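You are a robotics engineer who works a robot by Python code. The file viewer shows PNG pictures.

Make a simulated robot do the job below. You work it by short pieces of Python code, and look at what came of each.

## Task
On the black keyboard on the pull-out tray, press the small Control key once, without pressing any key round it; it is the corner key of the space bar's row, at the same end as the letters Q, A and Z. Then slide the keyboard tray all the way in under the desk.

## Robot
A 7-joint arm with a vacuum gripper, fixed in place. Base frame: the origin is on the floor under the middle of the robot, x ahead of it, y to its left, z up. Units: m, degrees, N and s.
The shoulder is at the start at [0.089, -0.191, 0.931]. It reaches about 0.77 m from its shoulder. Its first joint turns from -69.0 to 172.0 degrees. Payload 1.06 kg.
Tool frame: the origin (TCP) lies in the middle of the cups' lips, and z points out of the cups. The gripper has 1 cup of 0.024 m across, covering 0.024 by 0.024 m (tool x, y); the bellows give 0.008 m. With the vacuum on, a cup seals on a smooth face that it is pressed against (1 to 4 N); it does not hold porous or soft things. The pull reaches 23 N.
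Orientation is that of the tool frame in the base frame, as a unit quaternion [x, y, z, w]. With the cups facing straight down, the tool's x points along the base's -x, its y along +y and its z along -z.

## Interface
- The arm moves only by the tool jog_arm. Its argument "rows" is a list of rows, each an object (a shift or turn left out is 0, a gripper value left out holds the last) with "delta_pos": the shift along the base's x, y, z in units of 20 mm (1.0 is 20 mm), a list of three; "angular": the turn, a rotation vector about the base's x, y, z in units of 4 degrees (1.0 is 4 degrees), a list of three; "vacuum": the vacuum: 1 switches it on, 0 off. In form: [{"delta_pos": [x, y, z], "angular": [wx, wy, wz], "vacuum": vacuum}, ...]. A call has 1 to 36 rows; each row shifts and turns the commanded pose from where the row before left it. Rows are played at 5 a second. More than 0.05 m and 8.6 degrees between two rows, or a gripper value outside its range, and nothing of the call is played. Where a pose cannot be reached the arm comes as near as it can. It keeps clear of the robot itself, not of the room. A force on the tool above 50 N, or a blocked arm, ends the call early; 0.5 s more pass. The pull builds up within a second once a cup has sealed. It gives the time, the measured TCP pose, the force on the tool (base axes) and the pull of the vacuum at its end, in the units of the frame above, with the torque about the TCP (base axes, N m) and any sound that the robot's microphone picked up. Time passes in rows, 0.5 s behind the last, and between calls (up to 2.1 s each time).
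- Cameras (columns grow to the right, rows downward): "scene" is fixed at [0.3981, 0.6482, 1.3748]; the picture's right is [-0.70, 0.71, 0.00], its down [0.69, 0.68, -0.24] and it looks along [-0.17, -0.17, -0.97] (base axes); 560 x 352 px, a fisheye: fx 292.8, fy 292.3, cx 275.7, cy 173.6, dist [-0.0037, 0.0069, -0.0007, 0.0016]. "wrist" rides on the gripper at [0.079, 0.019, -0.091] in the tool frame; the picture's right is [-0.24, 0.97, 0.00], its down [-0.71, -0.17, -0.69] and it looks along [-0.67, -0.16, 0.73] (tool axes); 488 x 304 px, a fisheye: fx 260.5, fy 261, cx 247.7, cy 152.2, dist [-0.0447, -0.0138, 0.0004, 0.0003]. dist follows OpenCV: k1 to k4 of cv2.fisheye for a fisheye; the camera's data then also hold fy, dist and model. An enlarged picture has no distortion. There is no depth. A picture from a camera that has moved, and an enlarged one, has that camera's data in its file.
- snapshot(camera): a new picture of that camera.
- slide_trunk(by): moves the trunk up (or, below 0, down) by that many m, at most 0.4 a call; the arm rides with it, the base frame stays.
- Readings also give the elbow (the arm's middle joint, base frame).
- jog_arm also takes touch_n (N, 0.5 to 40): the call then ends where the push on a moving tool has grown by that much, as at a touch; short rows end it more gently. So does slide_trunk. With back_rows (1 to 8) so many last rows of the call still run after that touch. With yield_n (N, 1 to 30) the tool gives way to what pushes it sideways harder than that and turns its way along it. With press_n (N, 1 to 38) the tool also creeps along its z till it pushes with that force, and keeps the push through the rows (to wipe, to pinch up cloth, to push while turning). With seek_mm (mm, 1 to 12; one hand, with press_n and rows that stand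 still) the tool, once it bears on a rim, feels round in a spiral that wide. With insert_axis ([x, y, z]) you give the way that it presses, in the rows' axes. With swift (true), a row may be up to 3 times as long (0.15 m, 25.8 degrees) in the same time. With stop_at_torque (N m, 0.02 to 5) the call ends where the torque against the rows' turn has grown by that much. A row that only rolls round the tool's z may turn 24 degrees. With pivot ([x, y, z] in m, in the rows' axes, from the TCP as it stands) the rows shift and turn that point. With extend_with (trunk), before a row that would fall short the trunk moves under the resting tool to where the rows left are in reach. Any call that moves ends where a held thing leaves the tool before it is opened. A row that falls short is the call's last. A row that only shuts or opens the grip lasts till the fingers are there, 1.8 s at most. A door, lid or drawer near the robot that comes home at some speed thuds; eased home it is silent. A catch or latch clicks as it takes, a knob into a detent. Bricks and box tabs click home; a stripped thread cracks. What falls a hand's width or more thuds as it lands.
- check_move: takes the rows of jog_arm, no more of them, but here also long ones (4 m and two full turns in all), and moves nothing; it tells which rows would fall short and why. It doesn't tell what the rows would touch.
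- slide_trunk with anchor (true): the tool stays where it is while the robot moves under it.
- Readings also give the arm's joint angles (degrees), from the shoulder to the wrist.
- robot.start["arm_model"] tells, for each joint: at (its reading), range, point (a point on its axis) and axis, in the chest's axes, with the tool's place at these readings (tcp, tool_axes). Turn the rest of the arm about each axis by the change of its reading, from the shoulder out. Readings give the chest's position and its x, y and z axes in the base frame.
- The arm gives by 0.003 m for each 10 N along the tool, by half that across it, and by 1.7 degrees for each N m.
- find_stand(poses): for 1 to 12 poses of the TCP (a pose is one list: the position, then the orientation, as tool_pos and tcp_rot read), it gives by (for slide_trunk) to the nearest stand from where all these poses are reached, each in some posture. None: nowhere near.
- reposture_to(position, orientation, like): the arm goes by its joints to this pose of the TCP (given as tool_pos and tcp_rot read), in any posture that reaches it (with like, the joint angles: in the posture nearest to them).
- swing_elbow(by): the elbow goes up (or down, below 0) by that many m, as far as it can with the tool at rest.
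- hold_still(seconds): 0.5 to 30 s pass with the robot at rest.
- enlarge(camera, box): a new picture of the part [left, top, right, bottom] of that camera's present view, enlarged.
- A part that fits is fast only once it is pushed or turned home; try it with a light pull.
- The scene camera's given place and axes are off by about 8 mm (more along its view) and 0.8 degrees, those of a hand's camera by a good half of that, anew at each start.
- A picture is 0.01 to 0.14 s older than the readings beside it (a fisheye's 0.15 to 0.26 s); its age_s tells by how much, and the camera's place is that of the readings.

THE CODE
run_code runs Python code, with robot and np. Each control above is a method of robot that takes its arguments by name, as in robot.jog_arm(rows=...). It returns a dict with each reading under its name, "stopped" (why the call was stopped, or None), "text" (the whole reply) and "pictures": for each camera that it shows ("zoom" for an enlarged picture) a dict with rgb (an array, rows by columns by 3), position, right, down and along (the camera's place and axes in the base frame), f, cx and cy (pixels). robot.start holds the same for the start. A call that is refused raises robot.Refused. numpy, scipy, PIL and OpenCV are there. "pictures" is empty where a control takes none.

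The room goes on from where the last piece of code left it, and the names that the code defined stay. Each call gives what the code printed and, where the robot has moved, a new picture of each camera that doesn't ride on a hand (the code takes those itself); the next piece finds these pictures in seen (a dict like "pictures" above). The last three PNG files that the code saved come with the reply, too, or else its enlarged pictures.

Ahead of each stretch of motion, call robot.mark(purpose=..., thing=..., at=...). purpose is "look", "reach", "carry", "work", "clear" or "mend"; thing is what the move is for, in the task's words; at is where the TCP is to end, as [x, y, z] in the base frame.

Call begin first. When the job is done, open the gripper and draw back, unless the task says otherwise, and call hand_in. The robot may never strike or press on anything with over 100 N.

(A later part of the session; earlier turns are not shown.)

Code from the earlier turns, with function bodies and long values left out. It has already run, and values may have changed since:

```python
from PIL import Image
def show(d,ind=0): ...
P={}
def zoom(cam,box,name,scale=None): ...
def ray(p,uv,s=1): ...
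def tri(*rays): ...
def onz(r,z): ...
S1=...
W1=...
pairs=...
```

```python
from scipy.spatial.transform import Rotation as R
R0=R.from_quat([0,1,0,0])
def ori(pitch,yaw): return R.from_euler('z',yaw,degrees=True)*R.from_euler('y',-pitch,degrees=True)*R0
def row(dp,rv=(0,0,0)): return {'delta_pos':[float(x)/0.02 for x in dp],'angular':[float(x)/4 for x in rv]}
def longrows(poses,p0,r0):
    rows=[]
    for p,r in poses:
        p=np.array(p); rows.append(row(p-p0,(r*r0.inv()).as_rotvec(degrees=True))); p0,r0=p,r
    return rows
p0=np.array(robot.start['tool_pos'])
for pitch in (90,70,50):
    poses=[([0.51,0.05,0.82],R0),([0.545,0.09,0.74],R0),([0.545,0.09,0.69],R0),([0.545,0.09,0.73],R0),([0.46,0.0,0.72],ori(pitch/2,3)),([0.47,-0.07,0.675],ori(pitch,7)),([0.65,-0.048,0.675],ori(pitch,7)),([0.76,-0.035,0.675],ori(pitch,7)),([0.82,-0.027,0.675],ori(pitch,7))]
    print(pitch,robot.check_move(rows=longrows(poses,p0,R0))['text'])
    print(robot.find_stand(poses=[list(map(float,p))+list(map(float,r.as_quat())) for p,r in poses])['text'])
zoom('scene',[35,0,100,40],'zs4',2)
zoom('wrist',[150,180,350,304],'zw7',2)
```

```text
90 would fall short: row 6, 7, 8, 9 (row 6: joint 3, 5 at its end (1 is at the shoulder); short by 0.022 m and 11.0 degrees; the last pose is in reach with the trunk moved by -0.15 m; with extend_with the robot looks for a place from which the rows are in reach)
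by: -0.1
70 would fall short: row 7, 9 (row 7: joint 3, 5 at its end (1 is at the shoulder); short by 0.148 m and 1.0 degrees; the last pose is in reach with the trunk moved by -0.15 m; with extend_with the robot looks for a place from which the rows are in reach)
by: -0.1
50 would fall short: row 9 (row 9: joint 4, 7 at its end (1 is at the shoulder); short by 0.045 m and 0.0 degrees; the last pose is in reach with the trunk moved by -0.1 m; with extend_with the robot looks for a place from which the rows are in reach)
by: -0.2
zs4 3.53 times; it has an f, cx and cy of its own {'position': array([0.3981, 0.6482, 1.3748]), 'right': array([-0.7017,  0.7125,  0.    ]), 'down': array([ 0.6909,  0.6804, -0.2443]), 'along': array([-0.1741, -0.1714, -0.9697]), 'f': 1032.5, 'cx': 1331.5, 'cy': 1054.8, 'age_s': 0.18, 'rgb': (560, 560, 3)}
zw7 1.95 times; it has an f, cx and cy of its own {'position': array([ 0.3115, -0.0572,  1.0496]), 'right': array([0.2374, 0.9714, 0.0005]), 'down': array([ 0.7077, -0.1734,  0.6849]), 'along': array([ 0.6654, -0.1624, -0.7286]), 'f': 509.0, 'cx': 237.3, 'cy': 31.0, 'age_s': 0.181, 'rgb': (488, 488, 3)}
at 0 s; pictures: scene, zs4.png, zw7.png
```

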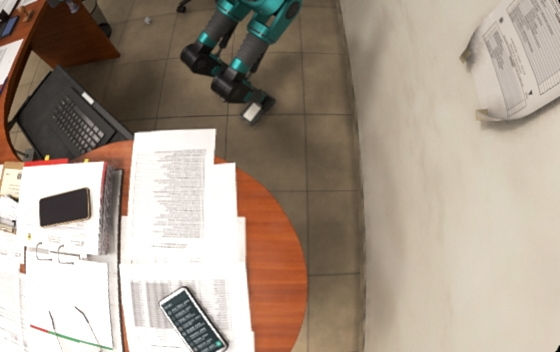

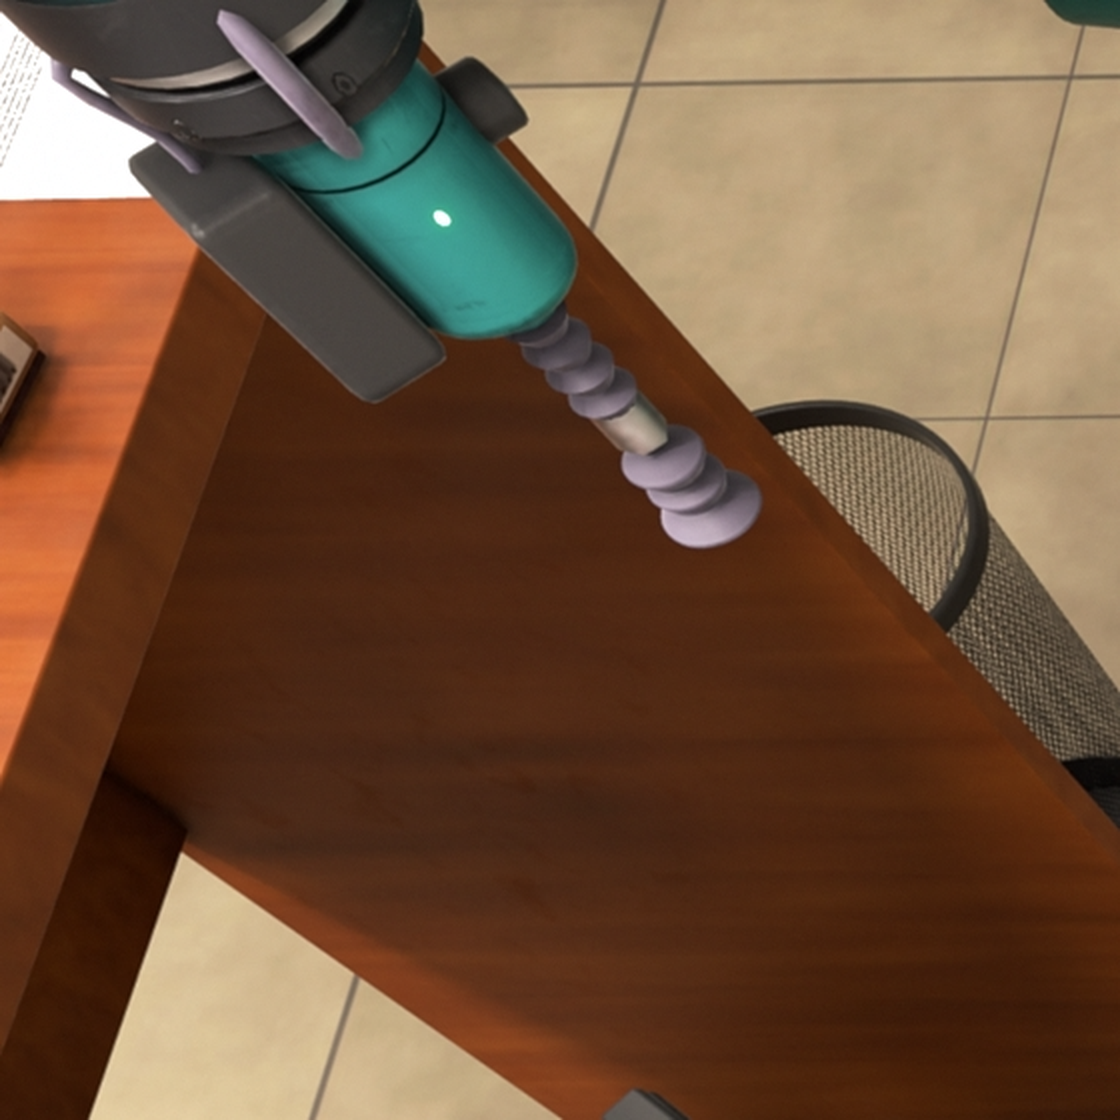

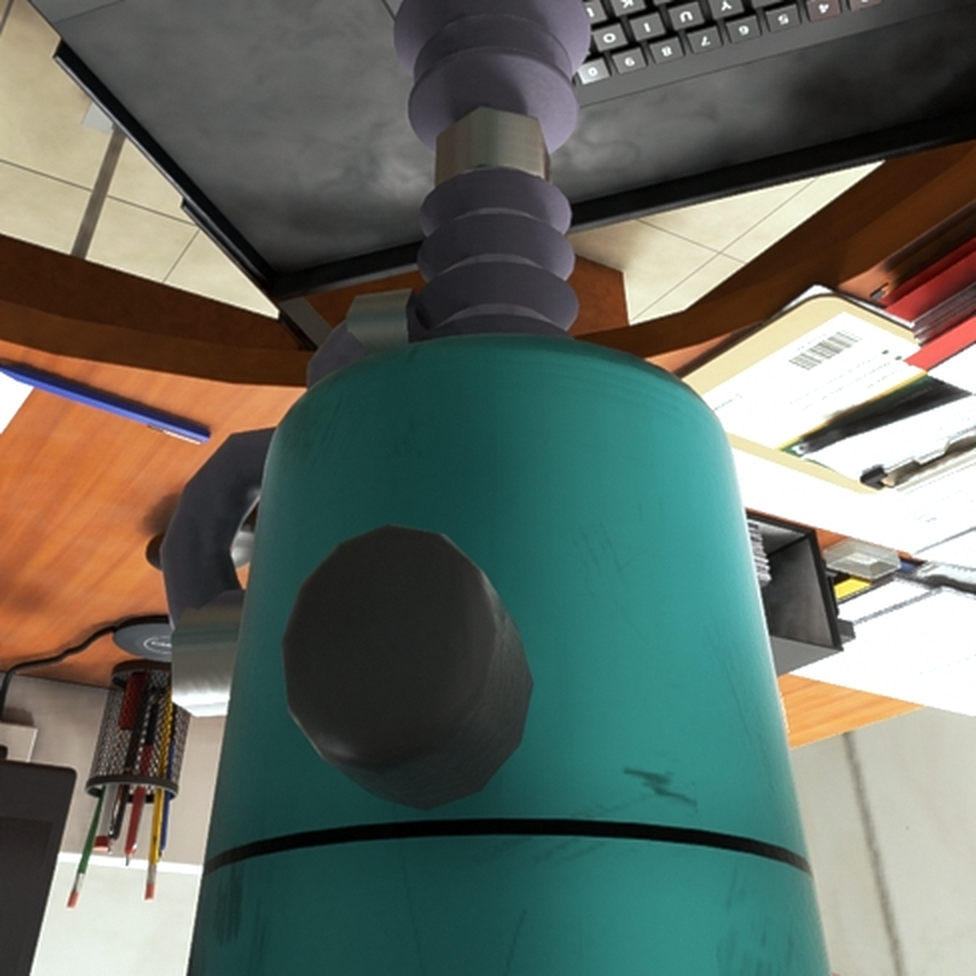

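```python
print('outer rail',*tri(ray(P['zs2'],(310,786),2),ray(P['zw3'],(712,812),2)))
for uv in [(748,447),(537,612),(310,786)]: print(onz(ray(P['zs2'],uv,2),0.70))
for uv in [(298,328),(534,603),(712,812)]: print(onz(ray(P['zw3'],uv,2),0.70))
AM=robot.start['arm_model']
def fk(q):
    T=np.eye(4); pts=[]
    for i in range(7):
        a=np.array(AM['axis'][i]);a/=np.linalg.norm(a);pt=np.array(AM['point'][i])
        pts.append(T[:3,:3]@pt+T[:3,3])
        Ri=R.from_rotvec(a*np.radians(q[i]-AM['at'][i])).as_matrix()
        Ti=np.eye(4);Ti[:3,:3]=Ri;Ti[:3,3]=pt-Ri@pt;T=T@Ti
    return T[:3,:3]@np.array(AM['tcp'])+T[:3,3],T[:3,:3]@np.array(AM['tool_axes']).T,pts
u=np.array([np.cos(np.radians(7)),np.sin(np.radians(7)),0])
for pitch in (55,60,65,70,80):
  for yaw in (-10,7,25):
    s0=np.array([0.47,-0.07,0.67])
    poses=[([0.51,0.05,0.82],R0),([0.545,0.09,0.74],R0),([0.545,0.09,0.69],R0),([0.545,0.09,0.73],R0),([0.47,0.0,0.72],ori(pitch/2,yaw/2))]+[(s0+u*d,ori(pitch,yaw)) for d in (0,0.05,0.1,0.15,0.2,0.25,0.28,0.3,0.32,0.34)]
    print(pitch,yaw,robot.check_move(rows=longrows(poses,p0,R0))['text'][:170])
```

```text
outer rail [ 0.8176 -0.3068  0.6972] [np.float64(0.0004039840566340634), np.float64(0.0004039840566341118)]
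[ 0.5731 -0.3196  0.7   ]
[ 0.6939 -0.3101  0.7   ]
[ 0.8155 -0.3022  0.7   ]
[ 0.581  -0.3263  0.7   ]
[ 0.6976 -0.3155  0.7   ]
[ 0.8142 -0.3052  0.7   ]
55 -10 would fall short: row 14, 15 (row 14: joint 4 at its end (1 is at the shoulder); short by 0.02 m and 0.0 degrees; the last pose is in reach with the trunk moved by -0.2 m
55 7 would fall short: row 14, 15 (row 14: joint 4, 7 at its end (1 is at the shoulder); short by 0.006 m and 0.0 degrees; the last pose is in reach with the trunk moved by -0
55 25 would fall short: row 12, 13, 14, 15 (row 12: joint 7 at its end (1 is at the shoulder); short by 0.012 m and 0.0 degrees; the last pose is in reach with the trunk moved 
60 -10 would fall short: row 14, 15 (row 14: joint 4 at its end (1 is at the shoulder); short by 0.016 m and 0.0 degrees; the last pose is in reach with the trunk moved by -0.15
60 7 would fall short: row 14, 15 (row 14: the arm is stretched; short by 0.005 m and 0.0 degrees; the last pose is in reach with the trunk moved by -0.15 m; with extend_with 
60 25 would fall short: row 12, 13, 14, 15 (row 12: joint 7 at its end (1 is at the shoulder); short by 0.006 m and 0.0 degrees; the last pose is in reach with the trunk moved 
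65 -10 would fall short: row 14, 15 (row 14: the arm is stretched; short by 0.015 m and 0.0 degrees; the last pose is in reach with the trunk moved by -0.15 m; with extend_with 
65 7 would fall short: row 14, 15 (row 14: the arm is stretched; short by 0.005 m and 0.0 degrees; the last pose is in reach with the trunk moved by -0.1 m; with extend_with t
65 25 would fall short: row 6, 13, 14, 15 (row 6: joint 5 at its end (1 is at the shoulder); short by 0.023 m and 9.0 degrees; the last pose is in reach with the trunk moved by
70 -10 would fall short: row 14, 15 (row 14: joint 5 at its end (1 is at the shoulder); short by 0.012 m and 0.0 degrees; the last pose is in reach with the trunk moved by -0.15
70 7 would fall short: row 7, 8, 15 (row 7: joint 3, 5 at its end (1 is at the shoulder); short by 0.039 m and 1.0 degrees; the last pose is in reach with the trunk moved by -
70 25 would fall short: row 6, 7, 8, 15 (row 6: joint 5 at its end (1 is at the shoulder); short by 0.032 m and 13.0 degrees; the last pose is in reach with the trunk moved by 
80 -10 would fall short: row 14, 15 (row 14: joint 5 at its end (1 is at the shoulder); short by 0.016 m and 0.0 degrees; the last pose is in reach with the trunk moved by -0.15
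80 7 would fall short: row 6, 7, 8, 9, 10, 11, 12, 13, 14, 15 (row 6: joint 3, 5 at its end (1 is at the shoulder); short by 0.013 m and 6.0 degrees; the last pose is in reach
80 25 would fall short: row 6, 7, 8, 9, 10, 11, 12, 13, 14, 15 (row 6: joint 5 at its end (1 is at the shoulder); short by 0.044 m and 22.0 degrees; the last pose is in reach w
at 0 s; pictures: scene
```

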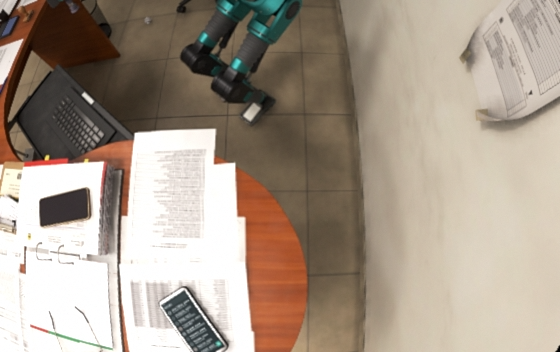

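```python
cmd_p=np.array(robot.start['tool_pos']); cmd_r=R0
POSE={k:(np.array(robot.start['tool_pos']),R0) for k in P if k.startswith('zw')}
def ease(n):
    t=np.linspace(0,1,n+1)[1:]; return 3*t**2-2*t**3
def play(poses,**kw):
    global cmd_p,cmd_r,last
    rows=longrows(poses,cmd_p,cmd_r)
    last=robot.jog_arm(rows=rows,**kw); print(last['text'])
    cmd_p,cmd_r=np.array(poses[-1][0]),poses[-1][1]
    return last
def line(p,r,n):
    p=np.array(p); rv=(r*cmd_r.inv()).as_rotvec()
    return [(cmd_p+(p-cmd_p)*s,R.from_rotvec(rv*s)*cmd_r) for s in ease(n)]
def proj(p,X):
    d=np.array(X)-np.array(p['position']); c=np.array([d@p['right'],d@p['down'],d@p['along']])
    if p.get('model')=='fisheye':
        r=np.hypot(c[0],c[1]);th=np.arctan2(r,c[2]);k=p['dist'];td=th*(1+k[0]*th**2+k[1]*th**4+k[2]*th**6+k[3]*th**8)
        return np.array([p['cx']+p['f']*td*c[0]/r,p['cy']+p['fy']*td*c[1]/r])
    return np.array([p['cx']+p['f']*c[0]/c[2],p['cy']+p['f']*c[1]/c[2]])
tgt=[0.535,0.078,0.765]
robot.mark(purpose='reach',thing='Control key',at=tgt)
play(line(tgt,R0,14))
w=robot.snapshot(camera='wrist')['pictures']['wrist']
Image.fromarray(w['rgb']).resize((976,608),Image.LANCZOS).save('w1.png')
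c=proj(w,[0.575,0.06,0.696]);print(c)
zoom('wrist',[int(c[0]-70),int(max(0,c[1]-70)),int(c[0]+70),int(max(0,c[1]-70)+140)],'zw8',2)
POSE['zw8']=(np.array(last['tool_pos']),R.from_quat(last['tcp_rot']))
zoom('scene',[48,90,118,160],'zs5',2)
```

```text
t: 3.2
tool_pos: [0.5362, 0.0794, 0.7668]
tcp_rot: [0.0, 1.0, 0.0, 0.0]
ft_force: [-0.1, -0.2, -0.7]
moment: [0.03, 0.01, -0.04]
pull: 0.1
joint angles: [131.6, -0.3, -94.4, 52.2, -83.9, 89.2, -127.6]
elbow: [0.3898, -0.1584, 0.95]
joints allow a turn about the tool's z of: [300.0, -40.0]
trunk travel left (down, up): [-0.221, 0.272]
chest position: [0.0744, 0.001, 0.9418]
chest axes: [[0.7952, -0.0001, -0.6064], [0.0, 1.0, -0.0001], [0.6064, 0.0001, 0.7952]]
[237.2387 125.8087]
zw8 3.19 times; it has an f, cx and cy of its own {'position': array([0.4577, 0.0968, 0.8562]), 'right': array([0.2365, 0.9717, 0.0005]), 'down': array([ 0.7077, -0.1726,  0.6851]), 'along': array([ 0.6657, -0.1617, -0.7284]), 'f': 831.2, 'cx': 283.5, 'cy': 342.9, 'age_s': 0.159, 'rgb': (488, 488, 3)}
zs5 4.52 times; it has an f, cx and cy of its own {'position': array([0.3981, 0.6482, 1.3748]), 'right': array([-0.7017,  0.7125,  0.    ]), 'down': array([ 0.6909,  0.6804, -0.2443]), 'along': array([-0.1741, -0.1714, -0.9697]), 'f': 1322.2, 'cx': 1350.7, 'cy': 562.5, 'age_s': 0.191, 'rgb': (560, 560, 3)}
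at 3 s; pictures: scene, w1.png, zw8.png, zs5.png
```

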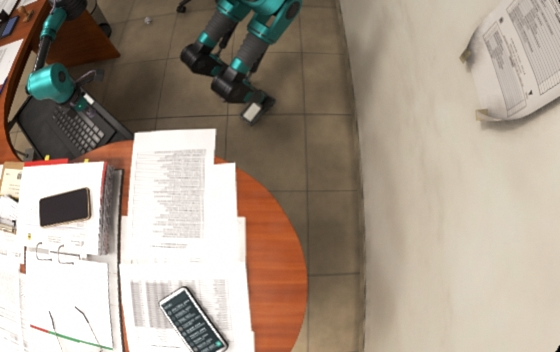

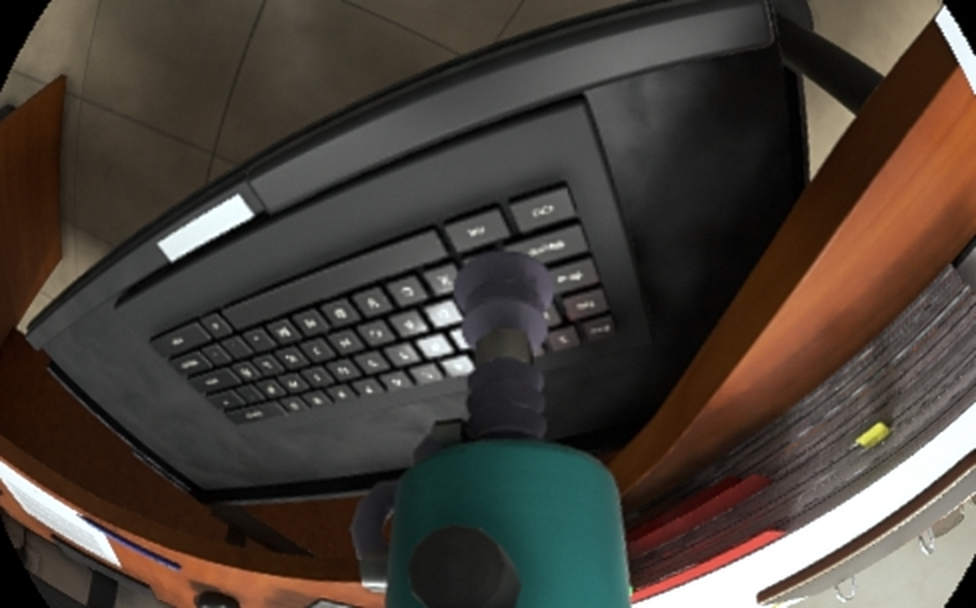

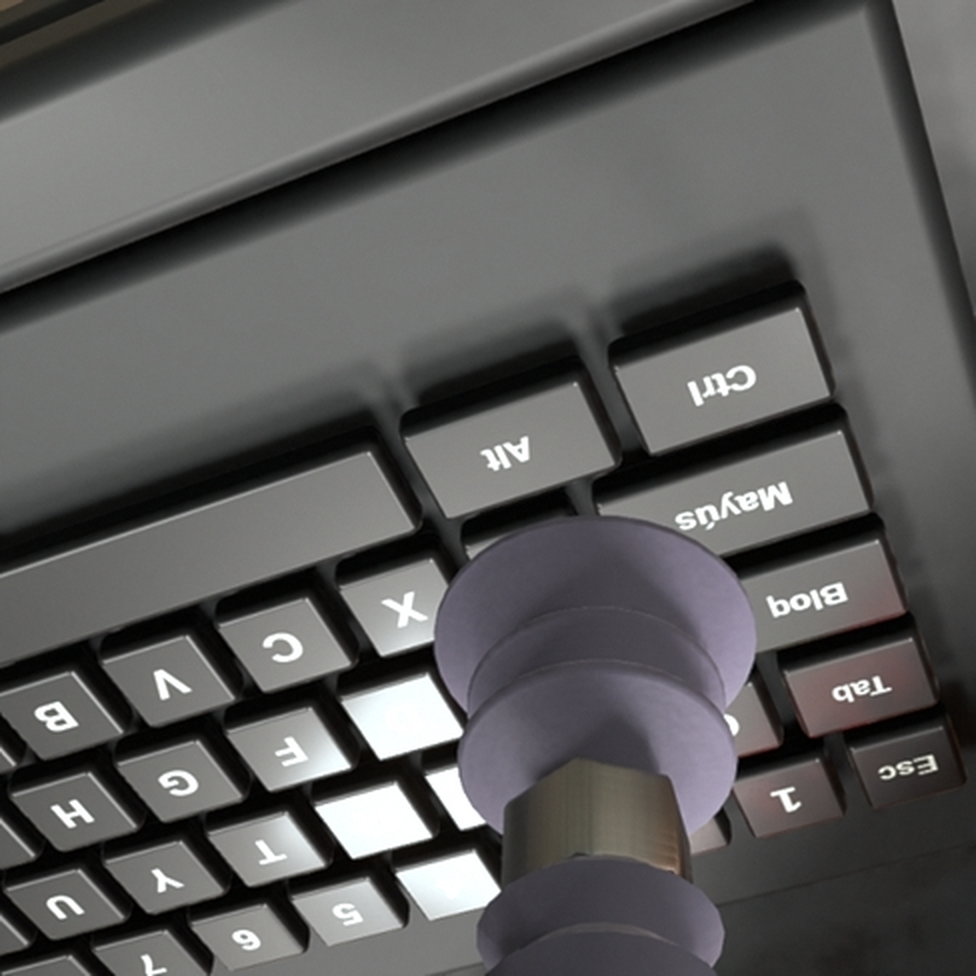

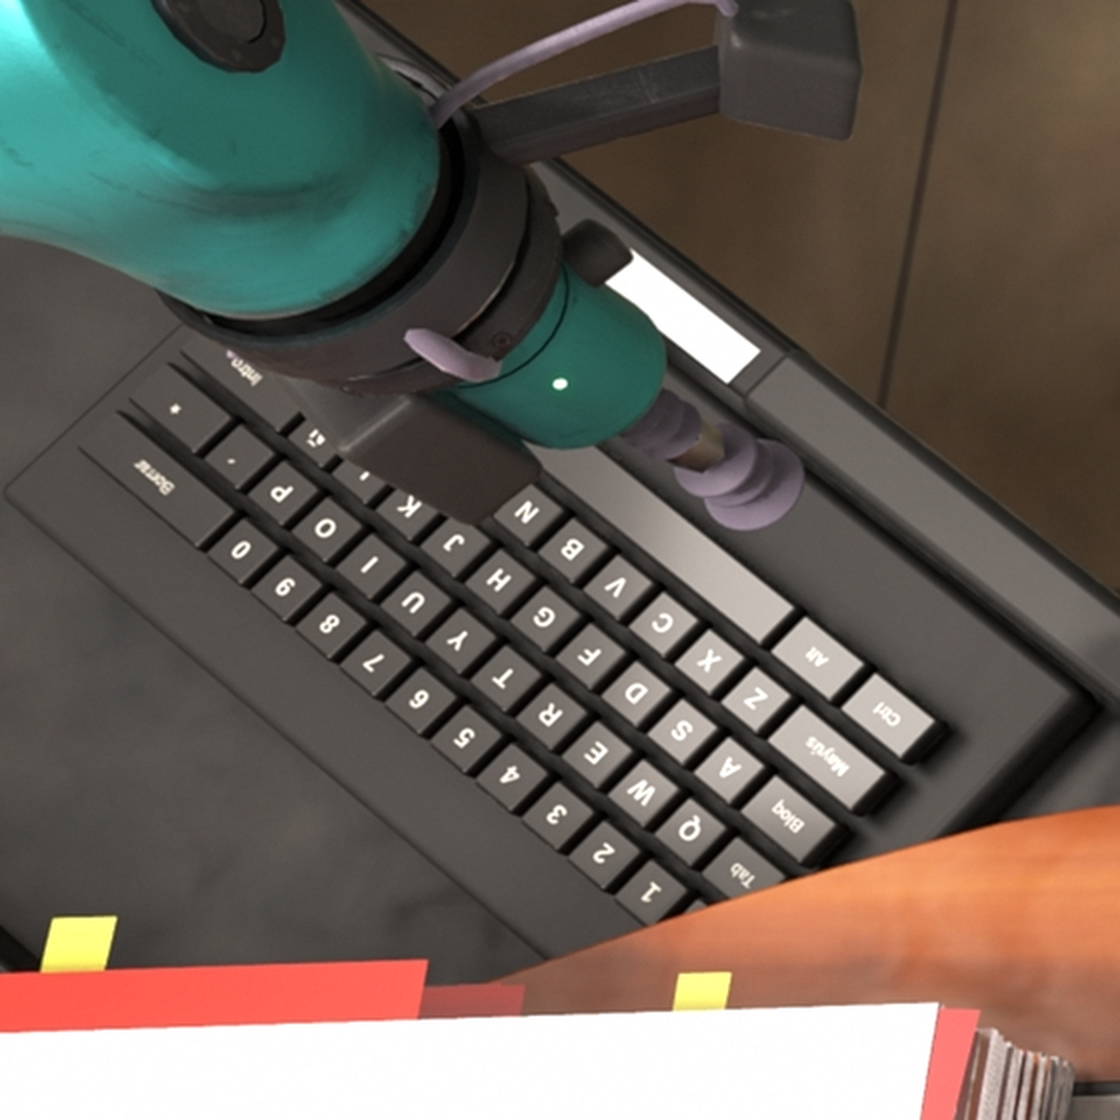

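```python
zoom('wrist',[60,85,190,215],'zw9',2)
zoom('wrist',[240,75,300,135],'zw10',2)
zoom('wrist',[0,110,130,260],'zw11',2)
```

```text
zw9 2.57 times; it has an f, cx and cy of its own {'position': array([0.4577, 0.0968, 0.8562]), 'right': array([0.2365, 0.9717, 0.0005]), 'down': array([ 0.7077, -0.1726,  0.6851]), 'along': array([ 0.6657, -0.1617, -0.7284]), 'f': 670.6, 'cx': 639.1, 'cy': 251.8, 'age_s': 0.159, 'rgb': (488, 488, 3)}
zw10 6.99 times; it has an f, cx and cy of its own {'position': array([0.4577, 0.0968, 0.8562]), 'right': array([0.2365, 0.9717, 0.0005]), 'down': array([ 0.7077, -0.1726,  0.6851]), 'along': array([ 0.6657, -0.1617, -0.7284]), 'f': 1820.5, 'cx': 79.5, 'cy': 586.9, 'age_s': 0.159, 'rgb': (488, 488, 3)}
zw11 0.77 times; it has an f, cx and cy of its own {'position': array([0.4577, 0.0968, 0.8562]), 'right': array([0.2365, 0.9717, 0.0005]), 'down': array([ 0.7077, -0.1726,  0.6851]), 'along': array([ 0.6657, -0.1617, -0.7284]), 'f': 201.4, 'cx': 431.8, 'cy': 55.8, 'age_s': 0.159, 'rgb': (488, 488, 3)}
at 3 s; pictures: zw9.png, zw10.png, zw11.png
```

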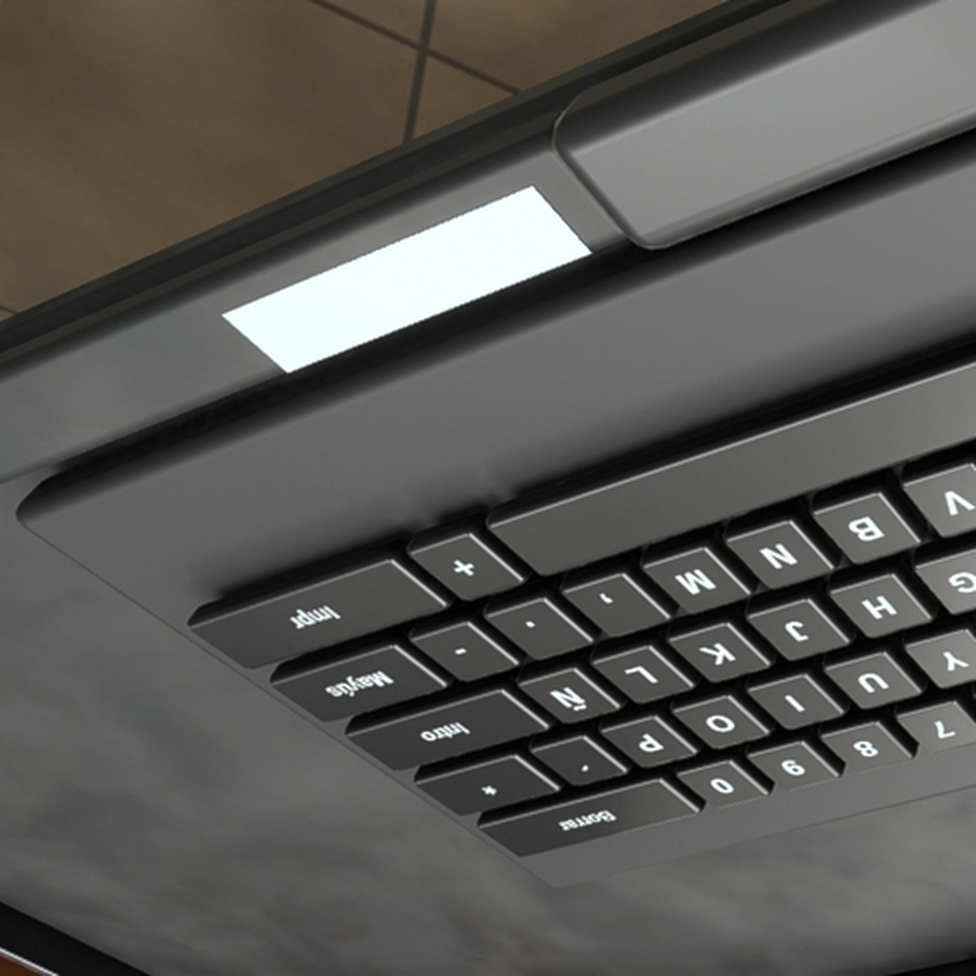

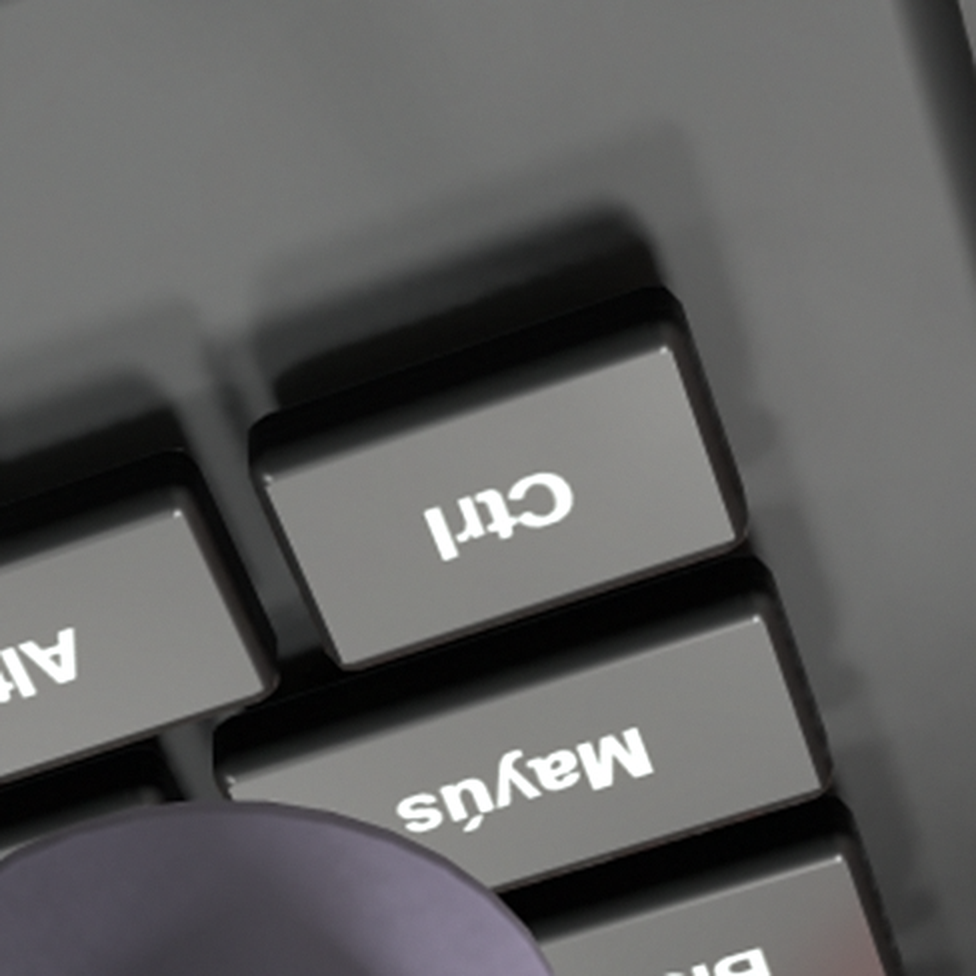

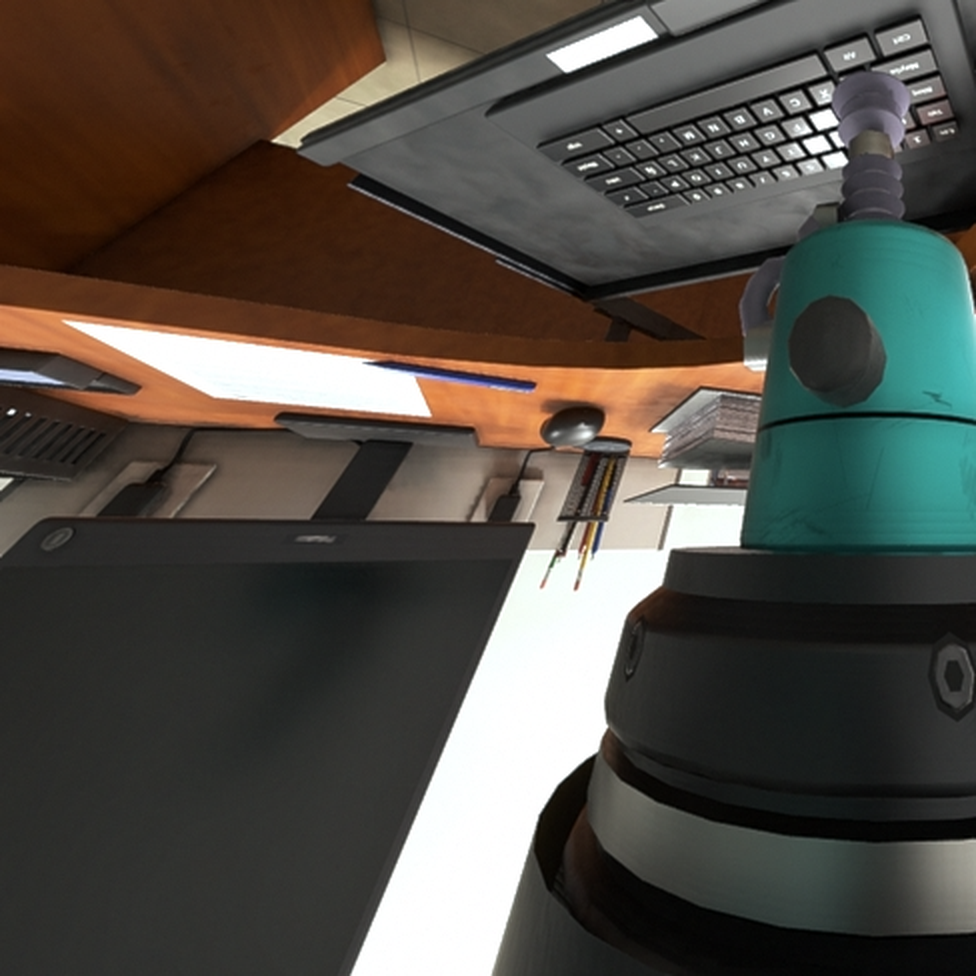

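```python
import cv2
from scipy.optimize import least_squares
OBS={'zs1':dict(S1),'zw1':dict(W1)}
OBS['zs1'].update(dict(plus=(443,355),M=(481,475),N=(526,512),B=(571,548),V=(615,587),H=(496,579),G=(543,616),O=(324,528),k0=(240,550),k9=(284,587),k8=(329,624),K=(409,506),Bloq=(788,817),Tab=(741,875),F=(589,655),L1=(608,231),L2=(575,262),L3=(728,382),L4=(760,351)))
OBS['zw1'].update(dict(Bloq=(473,622),Tab=(491,694),F=(52,746)))
OBS['zw5']=dict(plus=(290,876),M=(560,895),N=(680,860),B=(802,824),V=(928,788),H=(767,931),G=(888,896),L1=(140,558),L2=(172,630),L3=(605,484),L4=(581,408))
OBS['zw6']=dict(O=(769,390),k0=(725,482),k9=(824,455),k8=(924,427),K=(817,293))
OBS['zw8']=dict(Ctrl=(722,385),Alt=(506,453),May=(735,508),Bloq=(807,600),Tab=(862,690),k1=(787,800),X=(406,609),C=(283,647),V=(170,683),B=(55,717),H=(72,813),G=(179,782),F=(288,750),k5=(346,914))
OBS['zw9']=dict(plus=(463,567),M=(695,582),N=(777,556),O=(720,723),k0=(722,786),k9=(792,767),k8=(866,748),K=(718,654),L1=(222,316),L2=(288,373),L3=(592,252),L4=(533,185))
def refine(name,k,uv):
    p=P[name];g=p['rgb'].astype(float).mean(2)
    X=onz(ray(p,uv,2),0.696)
    v=np.array([-u[1],u[0],0]); hw=0.0105 if k in('May',) else 0.008 if k in('Bloq','Ctrl','Tab','Alt') else 0.0048
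    a,b=np.meshgrid(np.arange(-0.0046,0.0046,0.0001),np.arange(-hw,hw,0.0001))
    XX=X+a[...,None]*u+b[...,None]*v; d=XX-p['position']; zz=d@p['along']
    mx=p['cx']+p['f']*(d@p['right'])/zz; my=p['cy']+p['f']*(d@p['down'])/zz
    im=cv2.remap(g.astype(np.float32),mx.astype(np.float32),my.astype(np.float32),cv2.INTER_LINEAR)
    bg=np.median(im); wgt=np.clip(im-(bg+0.35*(im.max()-bg)),0,None)
    Xc=(XX*wgt[...,None]).sum((0,1))/wgt.sum()
    return (proj(p,Xc)+0.5)*2-0.5
OB={}
for n,d in OBS.items():
    for k,uv in d.items():
        OB[n,k]=np.array(uv,float) if k[0]=='L' else refine(n,k,uv)
print(max(np.linalg.norm(OB[n,k]-OBS[n][k]) for n,k in OB))
# cup lip contour
def lip(name,c,angs,rr):
    im=P[name]['rgb'].astype(np.float32); pu=(im[...,2]-im[...,1])/(im.sum(2)+30)
    pts=[]
    for a in np.radians(angs):
        rs=np.arange(rr[0],rr[1],0.25); xs=c[0]+rs*np.cos(a); ys=c[1]+rs*np.sin(a)*rr[2]
        s=cv2.remap(cv2.GaussianBlur(pu,(0,0),0.8),xs[None].astype(np.float32),ys[None].astype(np.float32),cv2.INTER_LINEAR)[0]
        th=(np.median(s[:12])+np.median(s[-12:]))/2
        i=np.argmax(s<th); pts.append((xs[i],ys[i]))
    return np.array(pts)
lp=lip('zw6',(227,188),np.arange(155,386,7),(120,146,0.76))
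ls4=lip('zs4',(355,255),np.arange(-30,170,10),(15,32,0.8))
ls5=lip('zs5',(378,242),np.arange(-50,140,10),(17,32,1))
for n,pts,box in (('zw6',lp,(60,50,400,300)),('zs4',ls4,(310,215,400,290)),('zs5',ls5,(335,205,425,280))):
    s=900//(box[2]-box[0]); im=cv2.resize(P[n]['rgb'][box[1]:box[3],box[0]:box[2]],None,fx=s,fy=s,interpolation=cv2.INTER_CUBIC)
    for x,y in pts: cv2.circle(im,(int((x-box[0]+.5)*s),int((y-box[1]+.5)*s)),2,(0,255,0),-1)
    Image.fromarray(im).save('lip_'+n+'.png')
```

```text
15.604770960657973
at 3 s; pictures: lip_zw6.png, lip_zs4.png, lip_zs5.png
```

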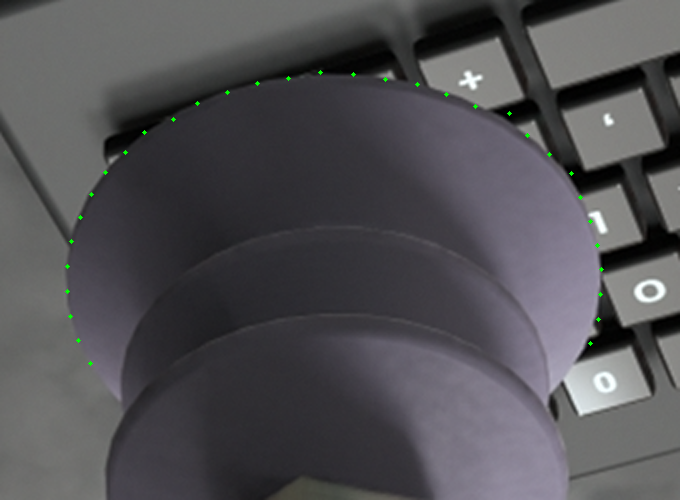

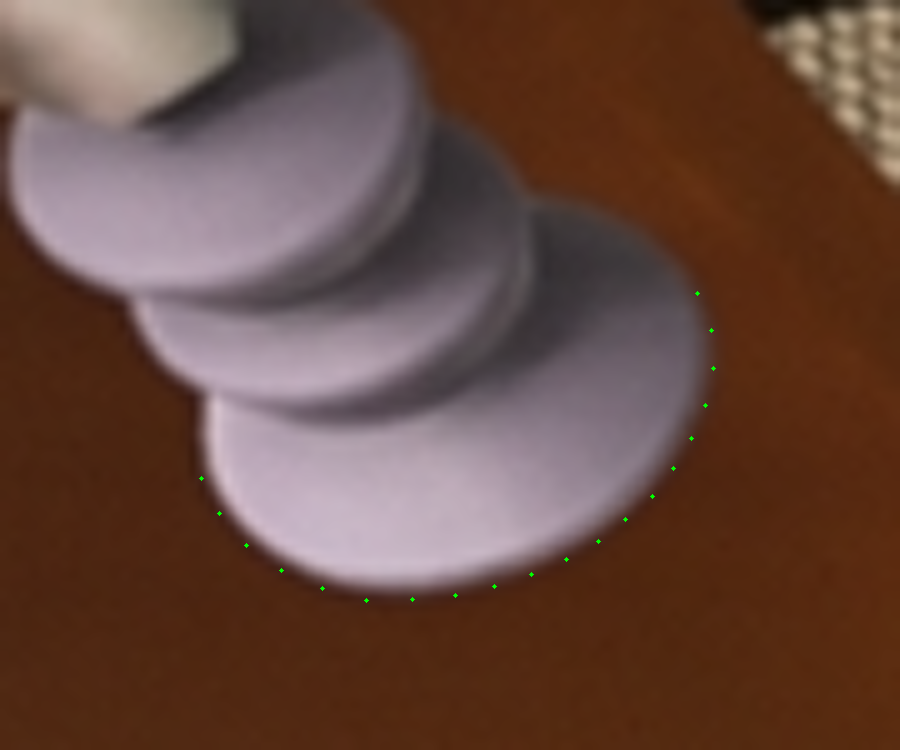

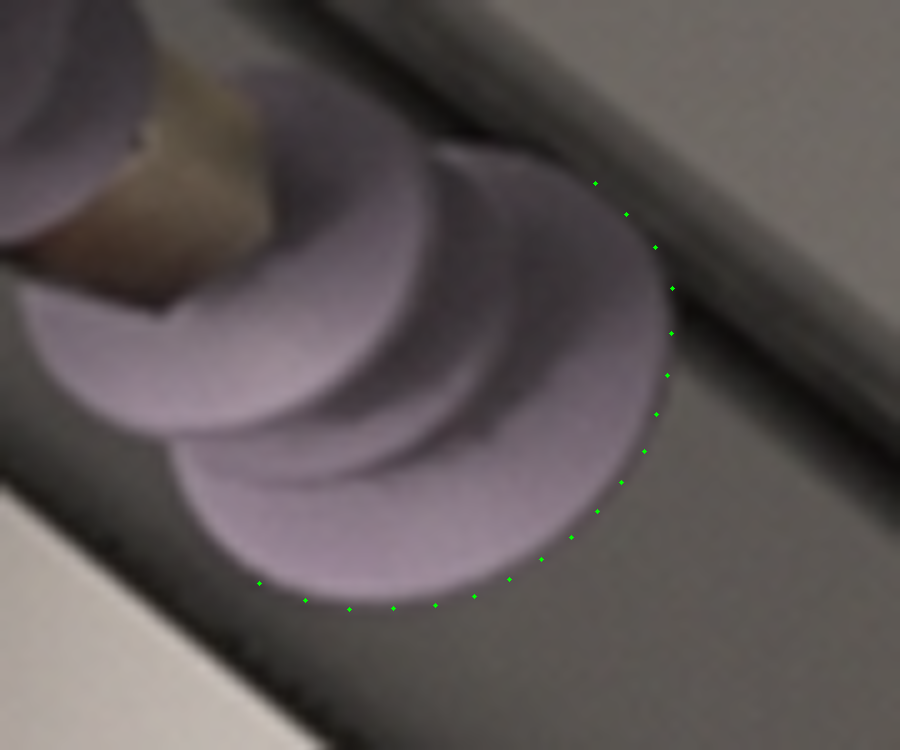

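```python
def camR(p): return R.from_matrix(np.array([p['right'],p['down'],p['along']]).T)
pw0=P['zw1']
Rtc=R0.inv()*camR(pw0); ttc=np.array([0.079,0.019,-0.091])
VIEW={'zw%d'%i:0 for i in range(1,8)}; VIEW.update({'zw%d'%i:1 for i in range(8,12)})
def toolfrom(p):
    Rt=camR(p)*Rtc.inv(); return np.array(p['position'])-Rt.apply(ttc),Rt
TP=[toolfrom(P['zw1']),toolfrom(P['zw8'])]; print([t[0] for t in TP])
LIPS=[('zw6',lp,0,0.0001,0),('zs4',ls4,0,0.0004,0.0003),('zs5',ls5,1,0.0004,0.0002)]
def solve():
    global sol,cam,toolp,KP
    keys=sorted({k for n,k in OB}); nv=len(TP)
    def toolp(x,i):
        d=x[12+6*i:18+6*i]; return TP[i][0]+d[:3],R.from_rotvec(d[3:])*TP[i][1]
    def cam(x,n):
        p=dict(P[n])
        if n.startswith('zs'):
            pos=p['position']+x[:3]; Rc=R.from_rotvec(x[3:6])*camR(p)
        else:
            tp,Rt=toolp(x,VIEW[n]); pos=tp+Rt.apply(ttc+x[6:9]); Rc=Rt*R.from_rotvec(x[9:12])*Rtc
        M=Rc.as_matrix(); p.update(position=pos,right=M[:,0],down=M[:,1],along=M[:,2]); return p
    o=12+6*nv
    X0=[tri(*[ray(P[n],OB[n,kk],2) for n,kk in OB if kk==k])[0] for k in keys]
    def res(x):
        C={n:cam(x,n) for n in {n for n,k in OB}|{l[0] for l in LIPS}}
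        X=dict(zip(keys,x[o:].reshape(-1,3)))
        r=[x[:3]/0.008,x[3:6]/np.radians(.8),x[6:9]/0.004,x[9:12]/np.radians(.45)]
        for i in range(nv): r+= [x[12+6*i:15+6*i]/0.0008,x[15+6*i:18+6*i]/np.radians(.1)]
        for (n,k),uv in OB.items(): r.append(((proj(C[n],X[k])+.5)*2-.5-uv)/1.0)
        for n,pts,i,sg,bias in LIPS:
            tp,Rt=toolp(x,i); nz=Rt.apply([0,0,1]); e=[]
            for uv in pts:
                oo,d=ray(C[n],uv); h=oo+d*((tp-oo)@nz)/(d@nz); e.append((np.linalg.norm(h-tp)-0.012-bias)/sg)
            r.append(e)
        return np.concatenate(r)
    sol=least_squares(res,np.r_[np.zeros(o),np.ravel(X0)],loss='soft_l1',f_scale=2,x_scale=0.001)
    KP=dict(zip(keys,sol.x[o:].reshape(-1,3)))
    print('cost',sol.cost,len(sol.fun)); print(sol.x[:o].reshape(-1,6)*[1000,1000,1000,57.3,57.3,57.3])
    cov=np.linalg.inv(sol.jac.T@sol.jac); i=o+3*keys.index('Ctrl'); print('sd',np.sqrt(np.diag(cov))[i:i+3])
for n,k in list(OB):
    if np.linalg.norm(OB[n,k]-OBS[n][k])>7: print(n,k,OB[n,k]-OBS[n][k])
solve()
for k in KP: print(k,KP[k])
zk=KP['Ctrl'][2]
for uv in [(262,476),(675,338),(745,538),(343,670),(760,605),(222,778),(185,505),(275,688)]: print(onz(ray(cam(sol.x,'zw10'),uv,2),zk))
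```

```text
[array([ 0.3905, -0.0762,  0.9586]), array([0.5367, 0.0779, 0.7652])]
zw8 F [14.7506  5.0919]
cost 72.33506973802628 284
[[  8.5592 -12.8403  -4.2706   0.5829  -0.5289   0.5515]
 [  1.2252  -1.1251  -1.5148  -0.0091   0.189    0.2729]
 [  2.8015   1.7969  -1.4699  -0.0698  -0.007   -0.0151]
 [ -3.6416  -1.5012   1.5786   0.0683  -0.0273   0.0034]]
sd [0.0024 0.0013 0.0015]
A [0.6042 0.0676 0.6874]
Alt [0.5679 0.0579 0.6879]
B [ 0.5973 -0.0177  0.6869]
Bloq [0.601  0.0908 0.6875]
C [0.5921 0.0193 0.6872]
Ctrl [0.5642 0.0857 0.6881]
D [0.6095 0.0308 0.687 ]
E [0.6274 0.0383 0.6868]
F [0.613  0.0134 0.6868]
G [ 0.6145 -0.0059  0.6868]
H [ 0.6172 -0.0247  0.6866]
K [ 0.6223 -0.0615  0.686 ]
L1 [ 0.535  -0.1051  0.6767]
L2 [ 0.5477 -0.1033  0.6767]
L3 [ 0.5386 -0.0387  0.6775]
L4 [ 0.526  -0.0404  0.6776]
M [ 0.6025 -0.0549  0.6866]
May [0.5827 0.0845 0.6879]
N [ 0.5999 -0.0364  0.6868]
O [ 0.6429 -0.0732  0.6856]
Q [0.6218 0.0747 0.6871]
S [0.6069 0.0492 0.6872]
Tab [0.6197 0.0954 0.6869]
V [0.5948 0.0007 0.6872]
W [0.6249 0.0563 0.687 ]
X [0.5897 0.0375 0.6874]
Z [0.587  0.056  0.6876]
k0 [ 0.6636 -0.0848  0.6852]
k1 [0.64   0.0819 0.6868]
k4 [0.648  0.0263 0.6865]
k5 [0.6506 0.008  0.6861]
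k8 [ 0.6583 -0.0476  0.6856]
k9 [ 0.661  -0.0662  0.6854]
plus [ 0.589  -0.0945  0.6863]
[0.5589 0.0737 0.6881]
[0.5559 0.0968 0.6881]
[0.5692 0.0987 0.6881]
[0.5725 0.0753 0.6881]
[0.5738 0.0989 0.6881]
[0.5783 0.0668 0.6881]
[0.5596 0.0692 0.6881]
[0.5728 0.0713 0.6881]
at 3 s; pictures: none, as the robot has not moved
```

```python
OB.pop(('zw8','F'))
def solve(sp=0.0008,sr=0.1,sf=1e-5,level=None,verbose=True):
    global sol,cam,toolp,KP
    keys=sorted({k for n,k in OB}); nv=len(TP); o=12+6*nv+2
    def toolp(x,i):
        d=x[12+6*i:18+6*i]; return TP[i][0]+d[:3],R.from_rotvec(d[3:])*TP[i][1]
    def cam(x,n):
        p=dict(P[n])
        if n.startswith('zs'):
            pos=p['position']+x[:3]; Rc=R.from_rotvec(x[3:6])*camR(p); p['f']=p['f']*(1+x[o-2])
        else:
            tp,Rt=toolp(x,VIEW[n]); pos=tp+Rt.apply(ttc+x[6:9]); Rc=Rt*R.from_rotvec(x[9:12])*Rtc; p['f']=p['f']*(1+x[o-1])
        M=Rc.as_matrix(); p.update(position=pos,right=M[:,0],down=M[:,1],along=M[:,2]); return p
    X0=[tri(*[ray(P[n],OB[n,kk],2) for n,kk in OB if kk==k])[0] for k in keys]
    def res(x):
        C={n:cam(x,n) for n in {n for n,k in OB}|{l[0] for l in LIPS}}
        X=dict(zip(keys,x[o:].reshape(-1,3)))
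        r=[x[:3]/0.008,x[3:6]/np.radians(.8),x[6:9]/0.004,x[9:12]/np.radians(.45),x[o-2:o]/sf]
        for i in range(nv): r+= [x[12+6*i:15+6*i]/sp,x[15+6*i:18+6*i]/np.radians(sr)]
        for (n,k),uv in OB.items(): r.append(((proj(C[n],X[k])+.5)*2-.5-uv)/0.7)
        for n,pts,i,sg,bias in LIPS:
            tp,Rt=toolp(x,i); nz=Rt.apply([0,0,1]); e=[]
            for uv in pts:
                oo,d=ray(C[n],uv); h=oo+d*((tp-oo)@nz)/(d@nz); e.append((np.linalg.norm(h-tp)-0.012-bias)/sg)
            r.append(e)
        if level:
            z=np.array([X[k][2] for k in keys if k[0] not in 'L_']); r.append((z-z.mean())/level)
        return np.concatenate(r)
    sol=least_squares(res,np.r_[np.zeros(o),np.ravel(X0)],loss='soft_l1',f_scale=3,x_scale=0.001)
    KP=dict(zip(keys,sol.x[o:].reshape(-1,3)))
    print('cost',round(sol.cost,1),len(sol.fun),'f',sol.x[o-2:o],'Ctrl',KP['Ctrl'],'rel',KP['Ctrl']-toolp(sol.x,nv-1)[0],'pitch',np.linalg.norm(KP['k1']-KP['k0'])/9,'yaw',np.degrees(np.arctan2(*( (KP['k0']-KP['k1'])[:2]*[1,-1]))))
    if verbose: print(sol.x[:o-2].reshape(-1,6)*[1000,1000,1000,57.3,57.3,57.3])
solve(0.0008,0.1)
solve(0.0008,0.5)
solve(0.003,0.5)
solve(0.0008,0.1,0.02)
solve(0.002,0.3,0.01,0.0003)
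```

```text
cost 822.5 284 f [ 0. -0.] Ctrl [0.5594 0.0855 0.6922] rel [ 0.0291  0.0104 -0.0781] pitch 0.01834469775252604 yaw 7.856177695954233
[[ 20.528  -22.0415   1.8683   0.9957   0.7434   0.4898]
 [  0.5375  -2.0852  -2.5504  -0.4415   0.7559   0.0587]
 [  4.3099   3.3804  -5.325   -0.2969  -0.4449  -0.1682]
 [ -6.5322  -2.7028   5.0722   0.2176   0.2403   0.1664]]
cost 798.8 284 f [-0. -0.] Ctrl [0.5619 0.0849 0.6908] rel [ 0.0301  0.0104 -0.0786] pitch 0.018493716225246603 yaw 8.118308871561593
[[ 13.5284 -20.3992   4.8127   1.0773   0.2331   0.7392]
 [  0.145   -2.2472  -2.8723  -0.532    0.9984   0.05  ]
 [  3.8712   4.4396  -4.5502  -0.8386  -0.9819  -0.3062]
 [ -4.9267  -3.3746   4.1343   0.0649  -0.3894   0.2911]]
cost 729.2 284 f [-0. -0.] Ctrl [0.5552 0.0859 0.6996] rel [ 0.0277  0.0106 -0.0755] pitch 0.01791302232915143 yaw 7.991347878832746
[[ 19.5913 -31.0433 -12.6868   0.5623   0.7413   0.5519]
 [ -0.017   -2.7868  -2.3865  -0.6587   0.9374  -0.1429]
 [  4.9443   6.2712  -6.1191  -0.5402  -0.8958  -0.0648]
 [ -9.2988  -2.5745   9.8276   0.035   -0.08     0.3038]]
cost 766.0 284 f [ 0.0541 -0.0472] Ctrl [0.5597 0.0874 0.6935] rel [ 0.0293  0.0105 -0.0764] pitch 0.018716336214623396 yaw 7.383393940402189
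[[18.6223  3.2326 12.1844 -0.7775 -0.7352 -0.2351]
 [-2.5411 -2.2752  2.9909 -0.462   0.0085  0.6612]
 [ 4.3244  0.9126 -6.2879 -0.2289 -0.0064 -0.0988]
 [-6.3625 -0.9521  4.6592  0.146  -0.0324  0.0676]]
cost 48.0 314 f [ 0.0101 -0.0088] Ctrl [0.5621 0.0851 0.6931] rel [ 0.0301  0.0091 -0.0764] pitch 0.018442730973316588 yaw 8.067348157767114
[[  9.6524 -12.0918 -18.813   -0.5027  -0.7689   0.4511]
 [  0.6804  -1.3357  -0.1901   0.1679   0.0023   0.0826]
 [  3.6991   2.6687  -2.8184  -0.1056  -0.2413   0.0474]
 [ -4.7175  -1.8449   4.2654  -0.1178  -0.2208  -0.0727]]
at 3 s; pictures: none, as the robot has not moved
```

```python
def solve(sp=0.0008,sr=0.1,sf=0.001,level=None,verbose=True):
    global sol,cam,toolp,KP
    keys=sorted({k for n,k in OB}); nv=len(TP); o=12+6*nv+3
    def toolp(x,i):
        d=x[12+6*i:18+6*i]; return TP[i][0]+d[:3],R.from_rotvec(d[3:])*TP[i][1]
    def cam(x,n):
        p=dict(P[n])
        if n.startswith('zs'):
            pos=p['position']+x[:3]; Rc=R.from_rotvec(x[3:6])*camR(p); p['f']=p['f']*(1+x[o-2])
        else:
            tp,Rt=toolp(x,VIEW[n]); pos=tp+Rt.apply(ttc+x[6:9]); Rc=Rt*R.from_rotvec(x[9:12])*Rtc; p['f']=p['f']*(1+x[o-1])
        M=Rc.as_matrix(); p.update(position=pos,right=M[:,0],down=M[:,1],along=M[:,2]); return p
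    X0=[tri(*[ray(P[n],OB[n,kk],2) for n,kk in OB if kk==k])[0] for k in keys]
    def res(x):
        C={n:cam(x,n) for n in {n for n,k in OB}|{l[0] for l in LIPS}}
        X=dict(zip(keys,x[o:].reshape(-1,3)))
        r=[x[:3]/0.008,x[3:6]/np.radians(.8),x[6:9]/0.004,x[9:12]/np.radians(.45),x[o-2:o]/sf,[x[o-3]/0.001]]
        for i in range(nv): r+= [x[12+6*i:15+6*i]/sp,x[15+6*i:18+6*i]/np.radians(sr)]
        for (n,k),uv in OB.items(): r.append(((proj(C[n],X[k])+.5)*2-.5-uv)/0.7)
        for n,pts,i,sg,bias in LIPS:
            tp,Rt=toolp(x,i); nz=Rt.apply([0,0,1]); e=[]
            for uv in pts:
                oo,d=ray(C[n],uv); h=oo+d*((tp-oo)@nz)/(d@nz); e.append((np.linalg.norm(h-tp)-0.012-x[o-3]-bias)/sg)
            r.append(e)
        if level:
            z=np.array([X[k][2] for k in keys if k[0] not in 'L_']); r.append((z-z.mean())/level)
        return np.concatenate(r)
    sol=least_squares(res,np.r_[np.zeros(o),np.ravel(X0)],x_scale=0.001)
    KP=dict(zip(keys,sol.x[o:].reshape(-1,3)))
    print('cost',round(sol.cost,1),len(sol.fun),'r,f',sol.x[o-3:o],'Ctrl',KP['Ctrl'],'rel',KP['Ctrl']-toolp(sol.x,nv-1)[0],'pitch',np.linalg.norm(KP['k1']-KP['k0'])/9,'yaw',np.degrees(np.arctan2(*( (KP['k0']-KP['k1'])[:2]*[1,-1]))))
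    if verbose: print(sol.x[:o-3].reshape(-1,6)*[1000,1000,1000,57.3,57.3,57.3])
solve()
solve(0.0008,0.1,0.01,0.0003)
solve(0.0008,0.1,0.001,0.0003)
for k in ('Ctrl','Alt','May','k0','L1','L2','L3','L4'): print(k,KP[k])
```

```text
cost 42.0 285 r,f [ 0.0006 -0.0001 -0.0007] Ctrl [0.5669 0.0877 0.6859] rel [ 0.0311  0.0097 -0.0794] pitch 0.019133883229488356 yaw 7.637059810187784
[[13.2944  7.8743  0.0057 -0.0266 -0.5637  0.0379]
 [ 5.3111 -0.0397 -5.2292  0.0096 -0.1191  0.4475]
 [ 0.8383 -0.2205 -0.0752 -0.0356 -0.0592  0.0109]
 [-0.9712  0.1417  0.0752  0.0343  0.0047 -0.0319]]
cost 42.5 315 r,f [ 0.0006  0.0033 -0.0049] Ctrl [0.5672 0.0875 0.6863] rel [ 0.0313  0.0095 -0.0792] pitch 0.01914516957859869 yaw 7.6835963300062
[[11.4149 10.7206 -2.089  -0.3404 -0.7796  0.0737]
 [ 5.1035  0.0299 -4.2987  0.1758 -0.3167  0.398 ]
 [ 0.7052 -0.2418 -0.212  -0.0295 -0.0707  0.0294]
 [-0.8194  0.1346  0.2329  0.002  -0.0056 -0.048 ]]
cost 44.3 315 r,f [ 0.0006 -0.0001 -0.0007] Ctrl [0.5675 0.0876 0.6864] rel [ 0.0314  0.0096 -0.0792] pitch 0.01912434707132011 yaw 7.709965597724236
[[10.1999  9.3925 -2.2275 -0.2041 -0.8114  0.1218]
 [ 5.836   0.0124 -4.9029  0.1319 -0.3792  0.3351]
 [ 0.5701 -0.2232 -0.2908 -0.0291 -0.0774  0.0257]
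 [-0.6721  0.1293  0.3131  0.0101 -0.0027 -0.041 ]]
Ctrl [0.5675 0.0876 0.6864]
Alt [0.5712 0.059  0.6864]
May [0.5865 0.0863 0.6864]
k0 [ 0.6679 -0.087   0.6862]
L1 [ 0.5367 -0.1079  0.6761]
L2 [ 0.5498 -0.1061  0.6763]
L3 [ 0.5407 -0.04    0.6764]
L4 [ 0.5278 -0.0418  0.6763]
at 3 s; pictures: none, as the robot has not moved
```

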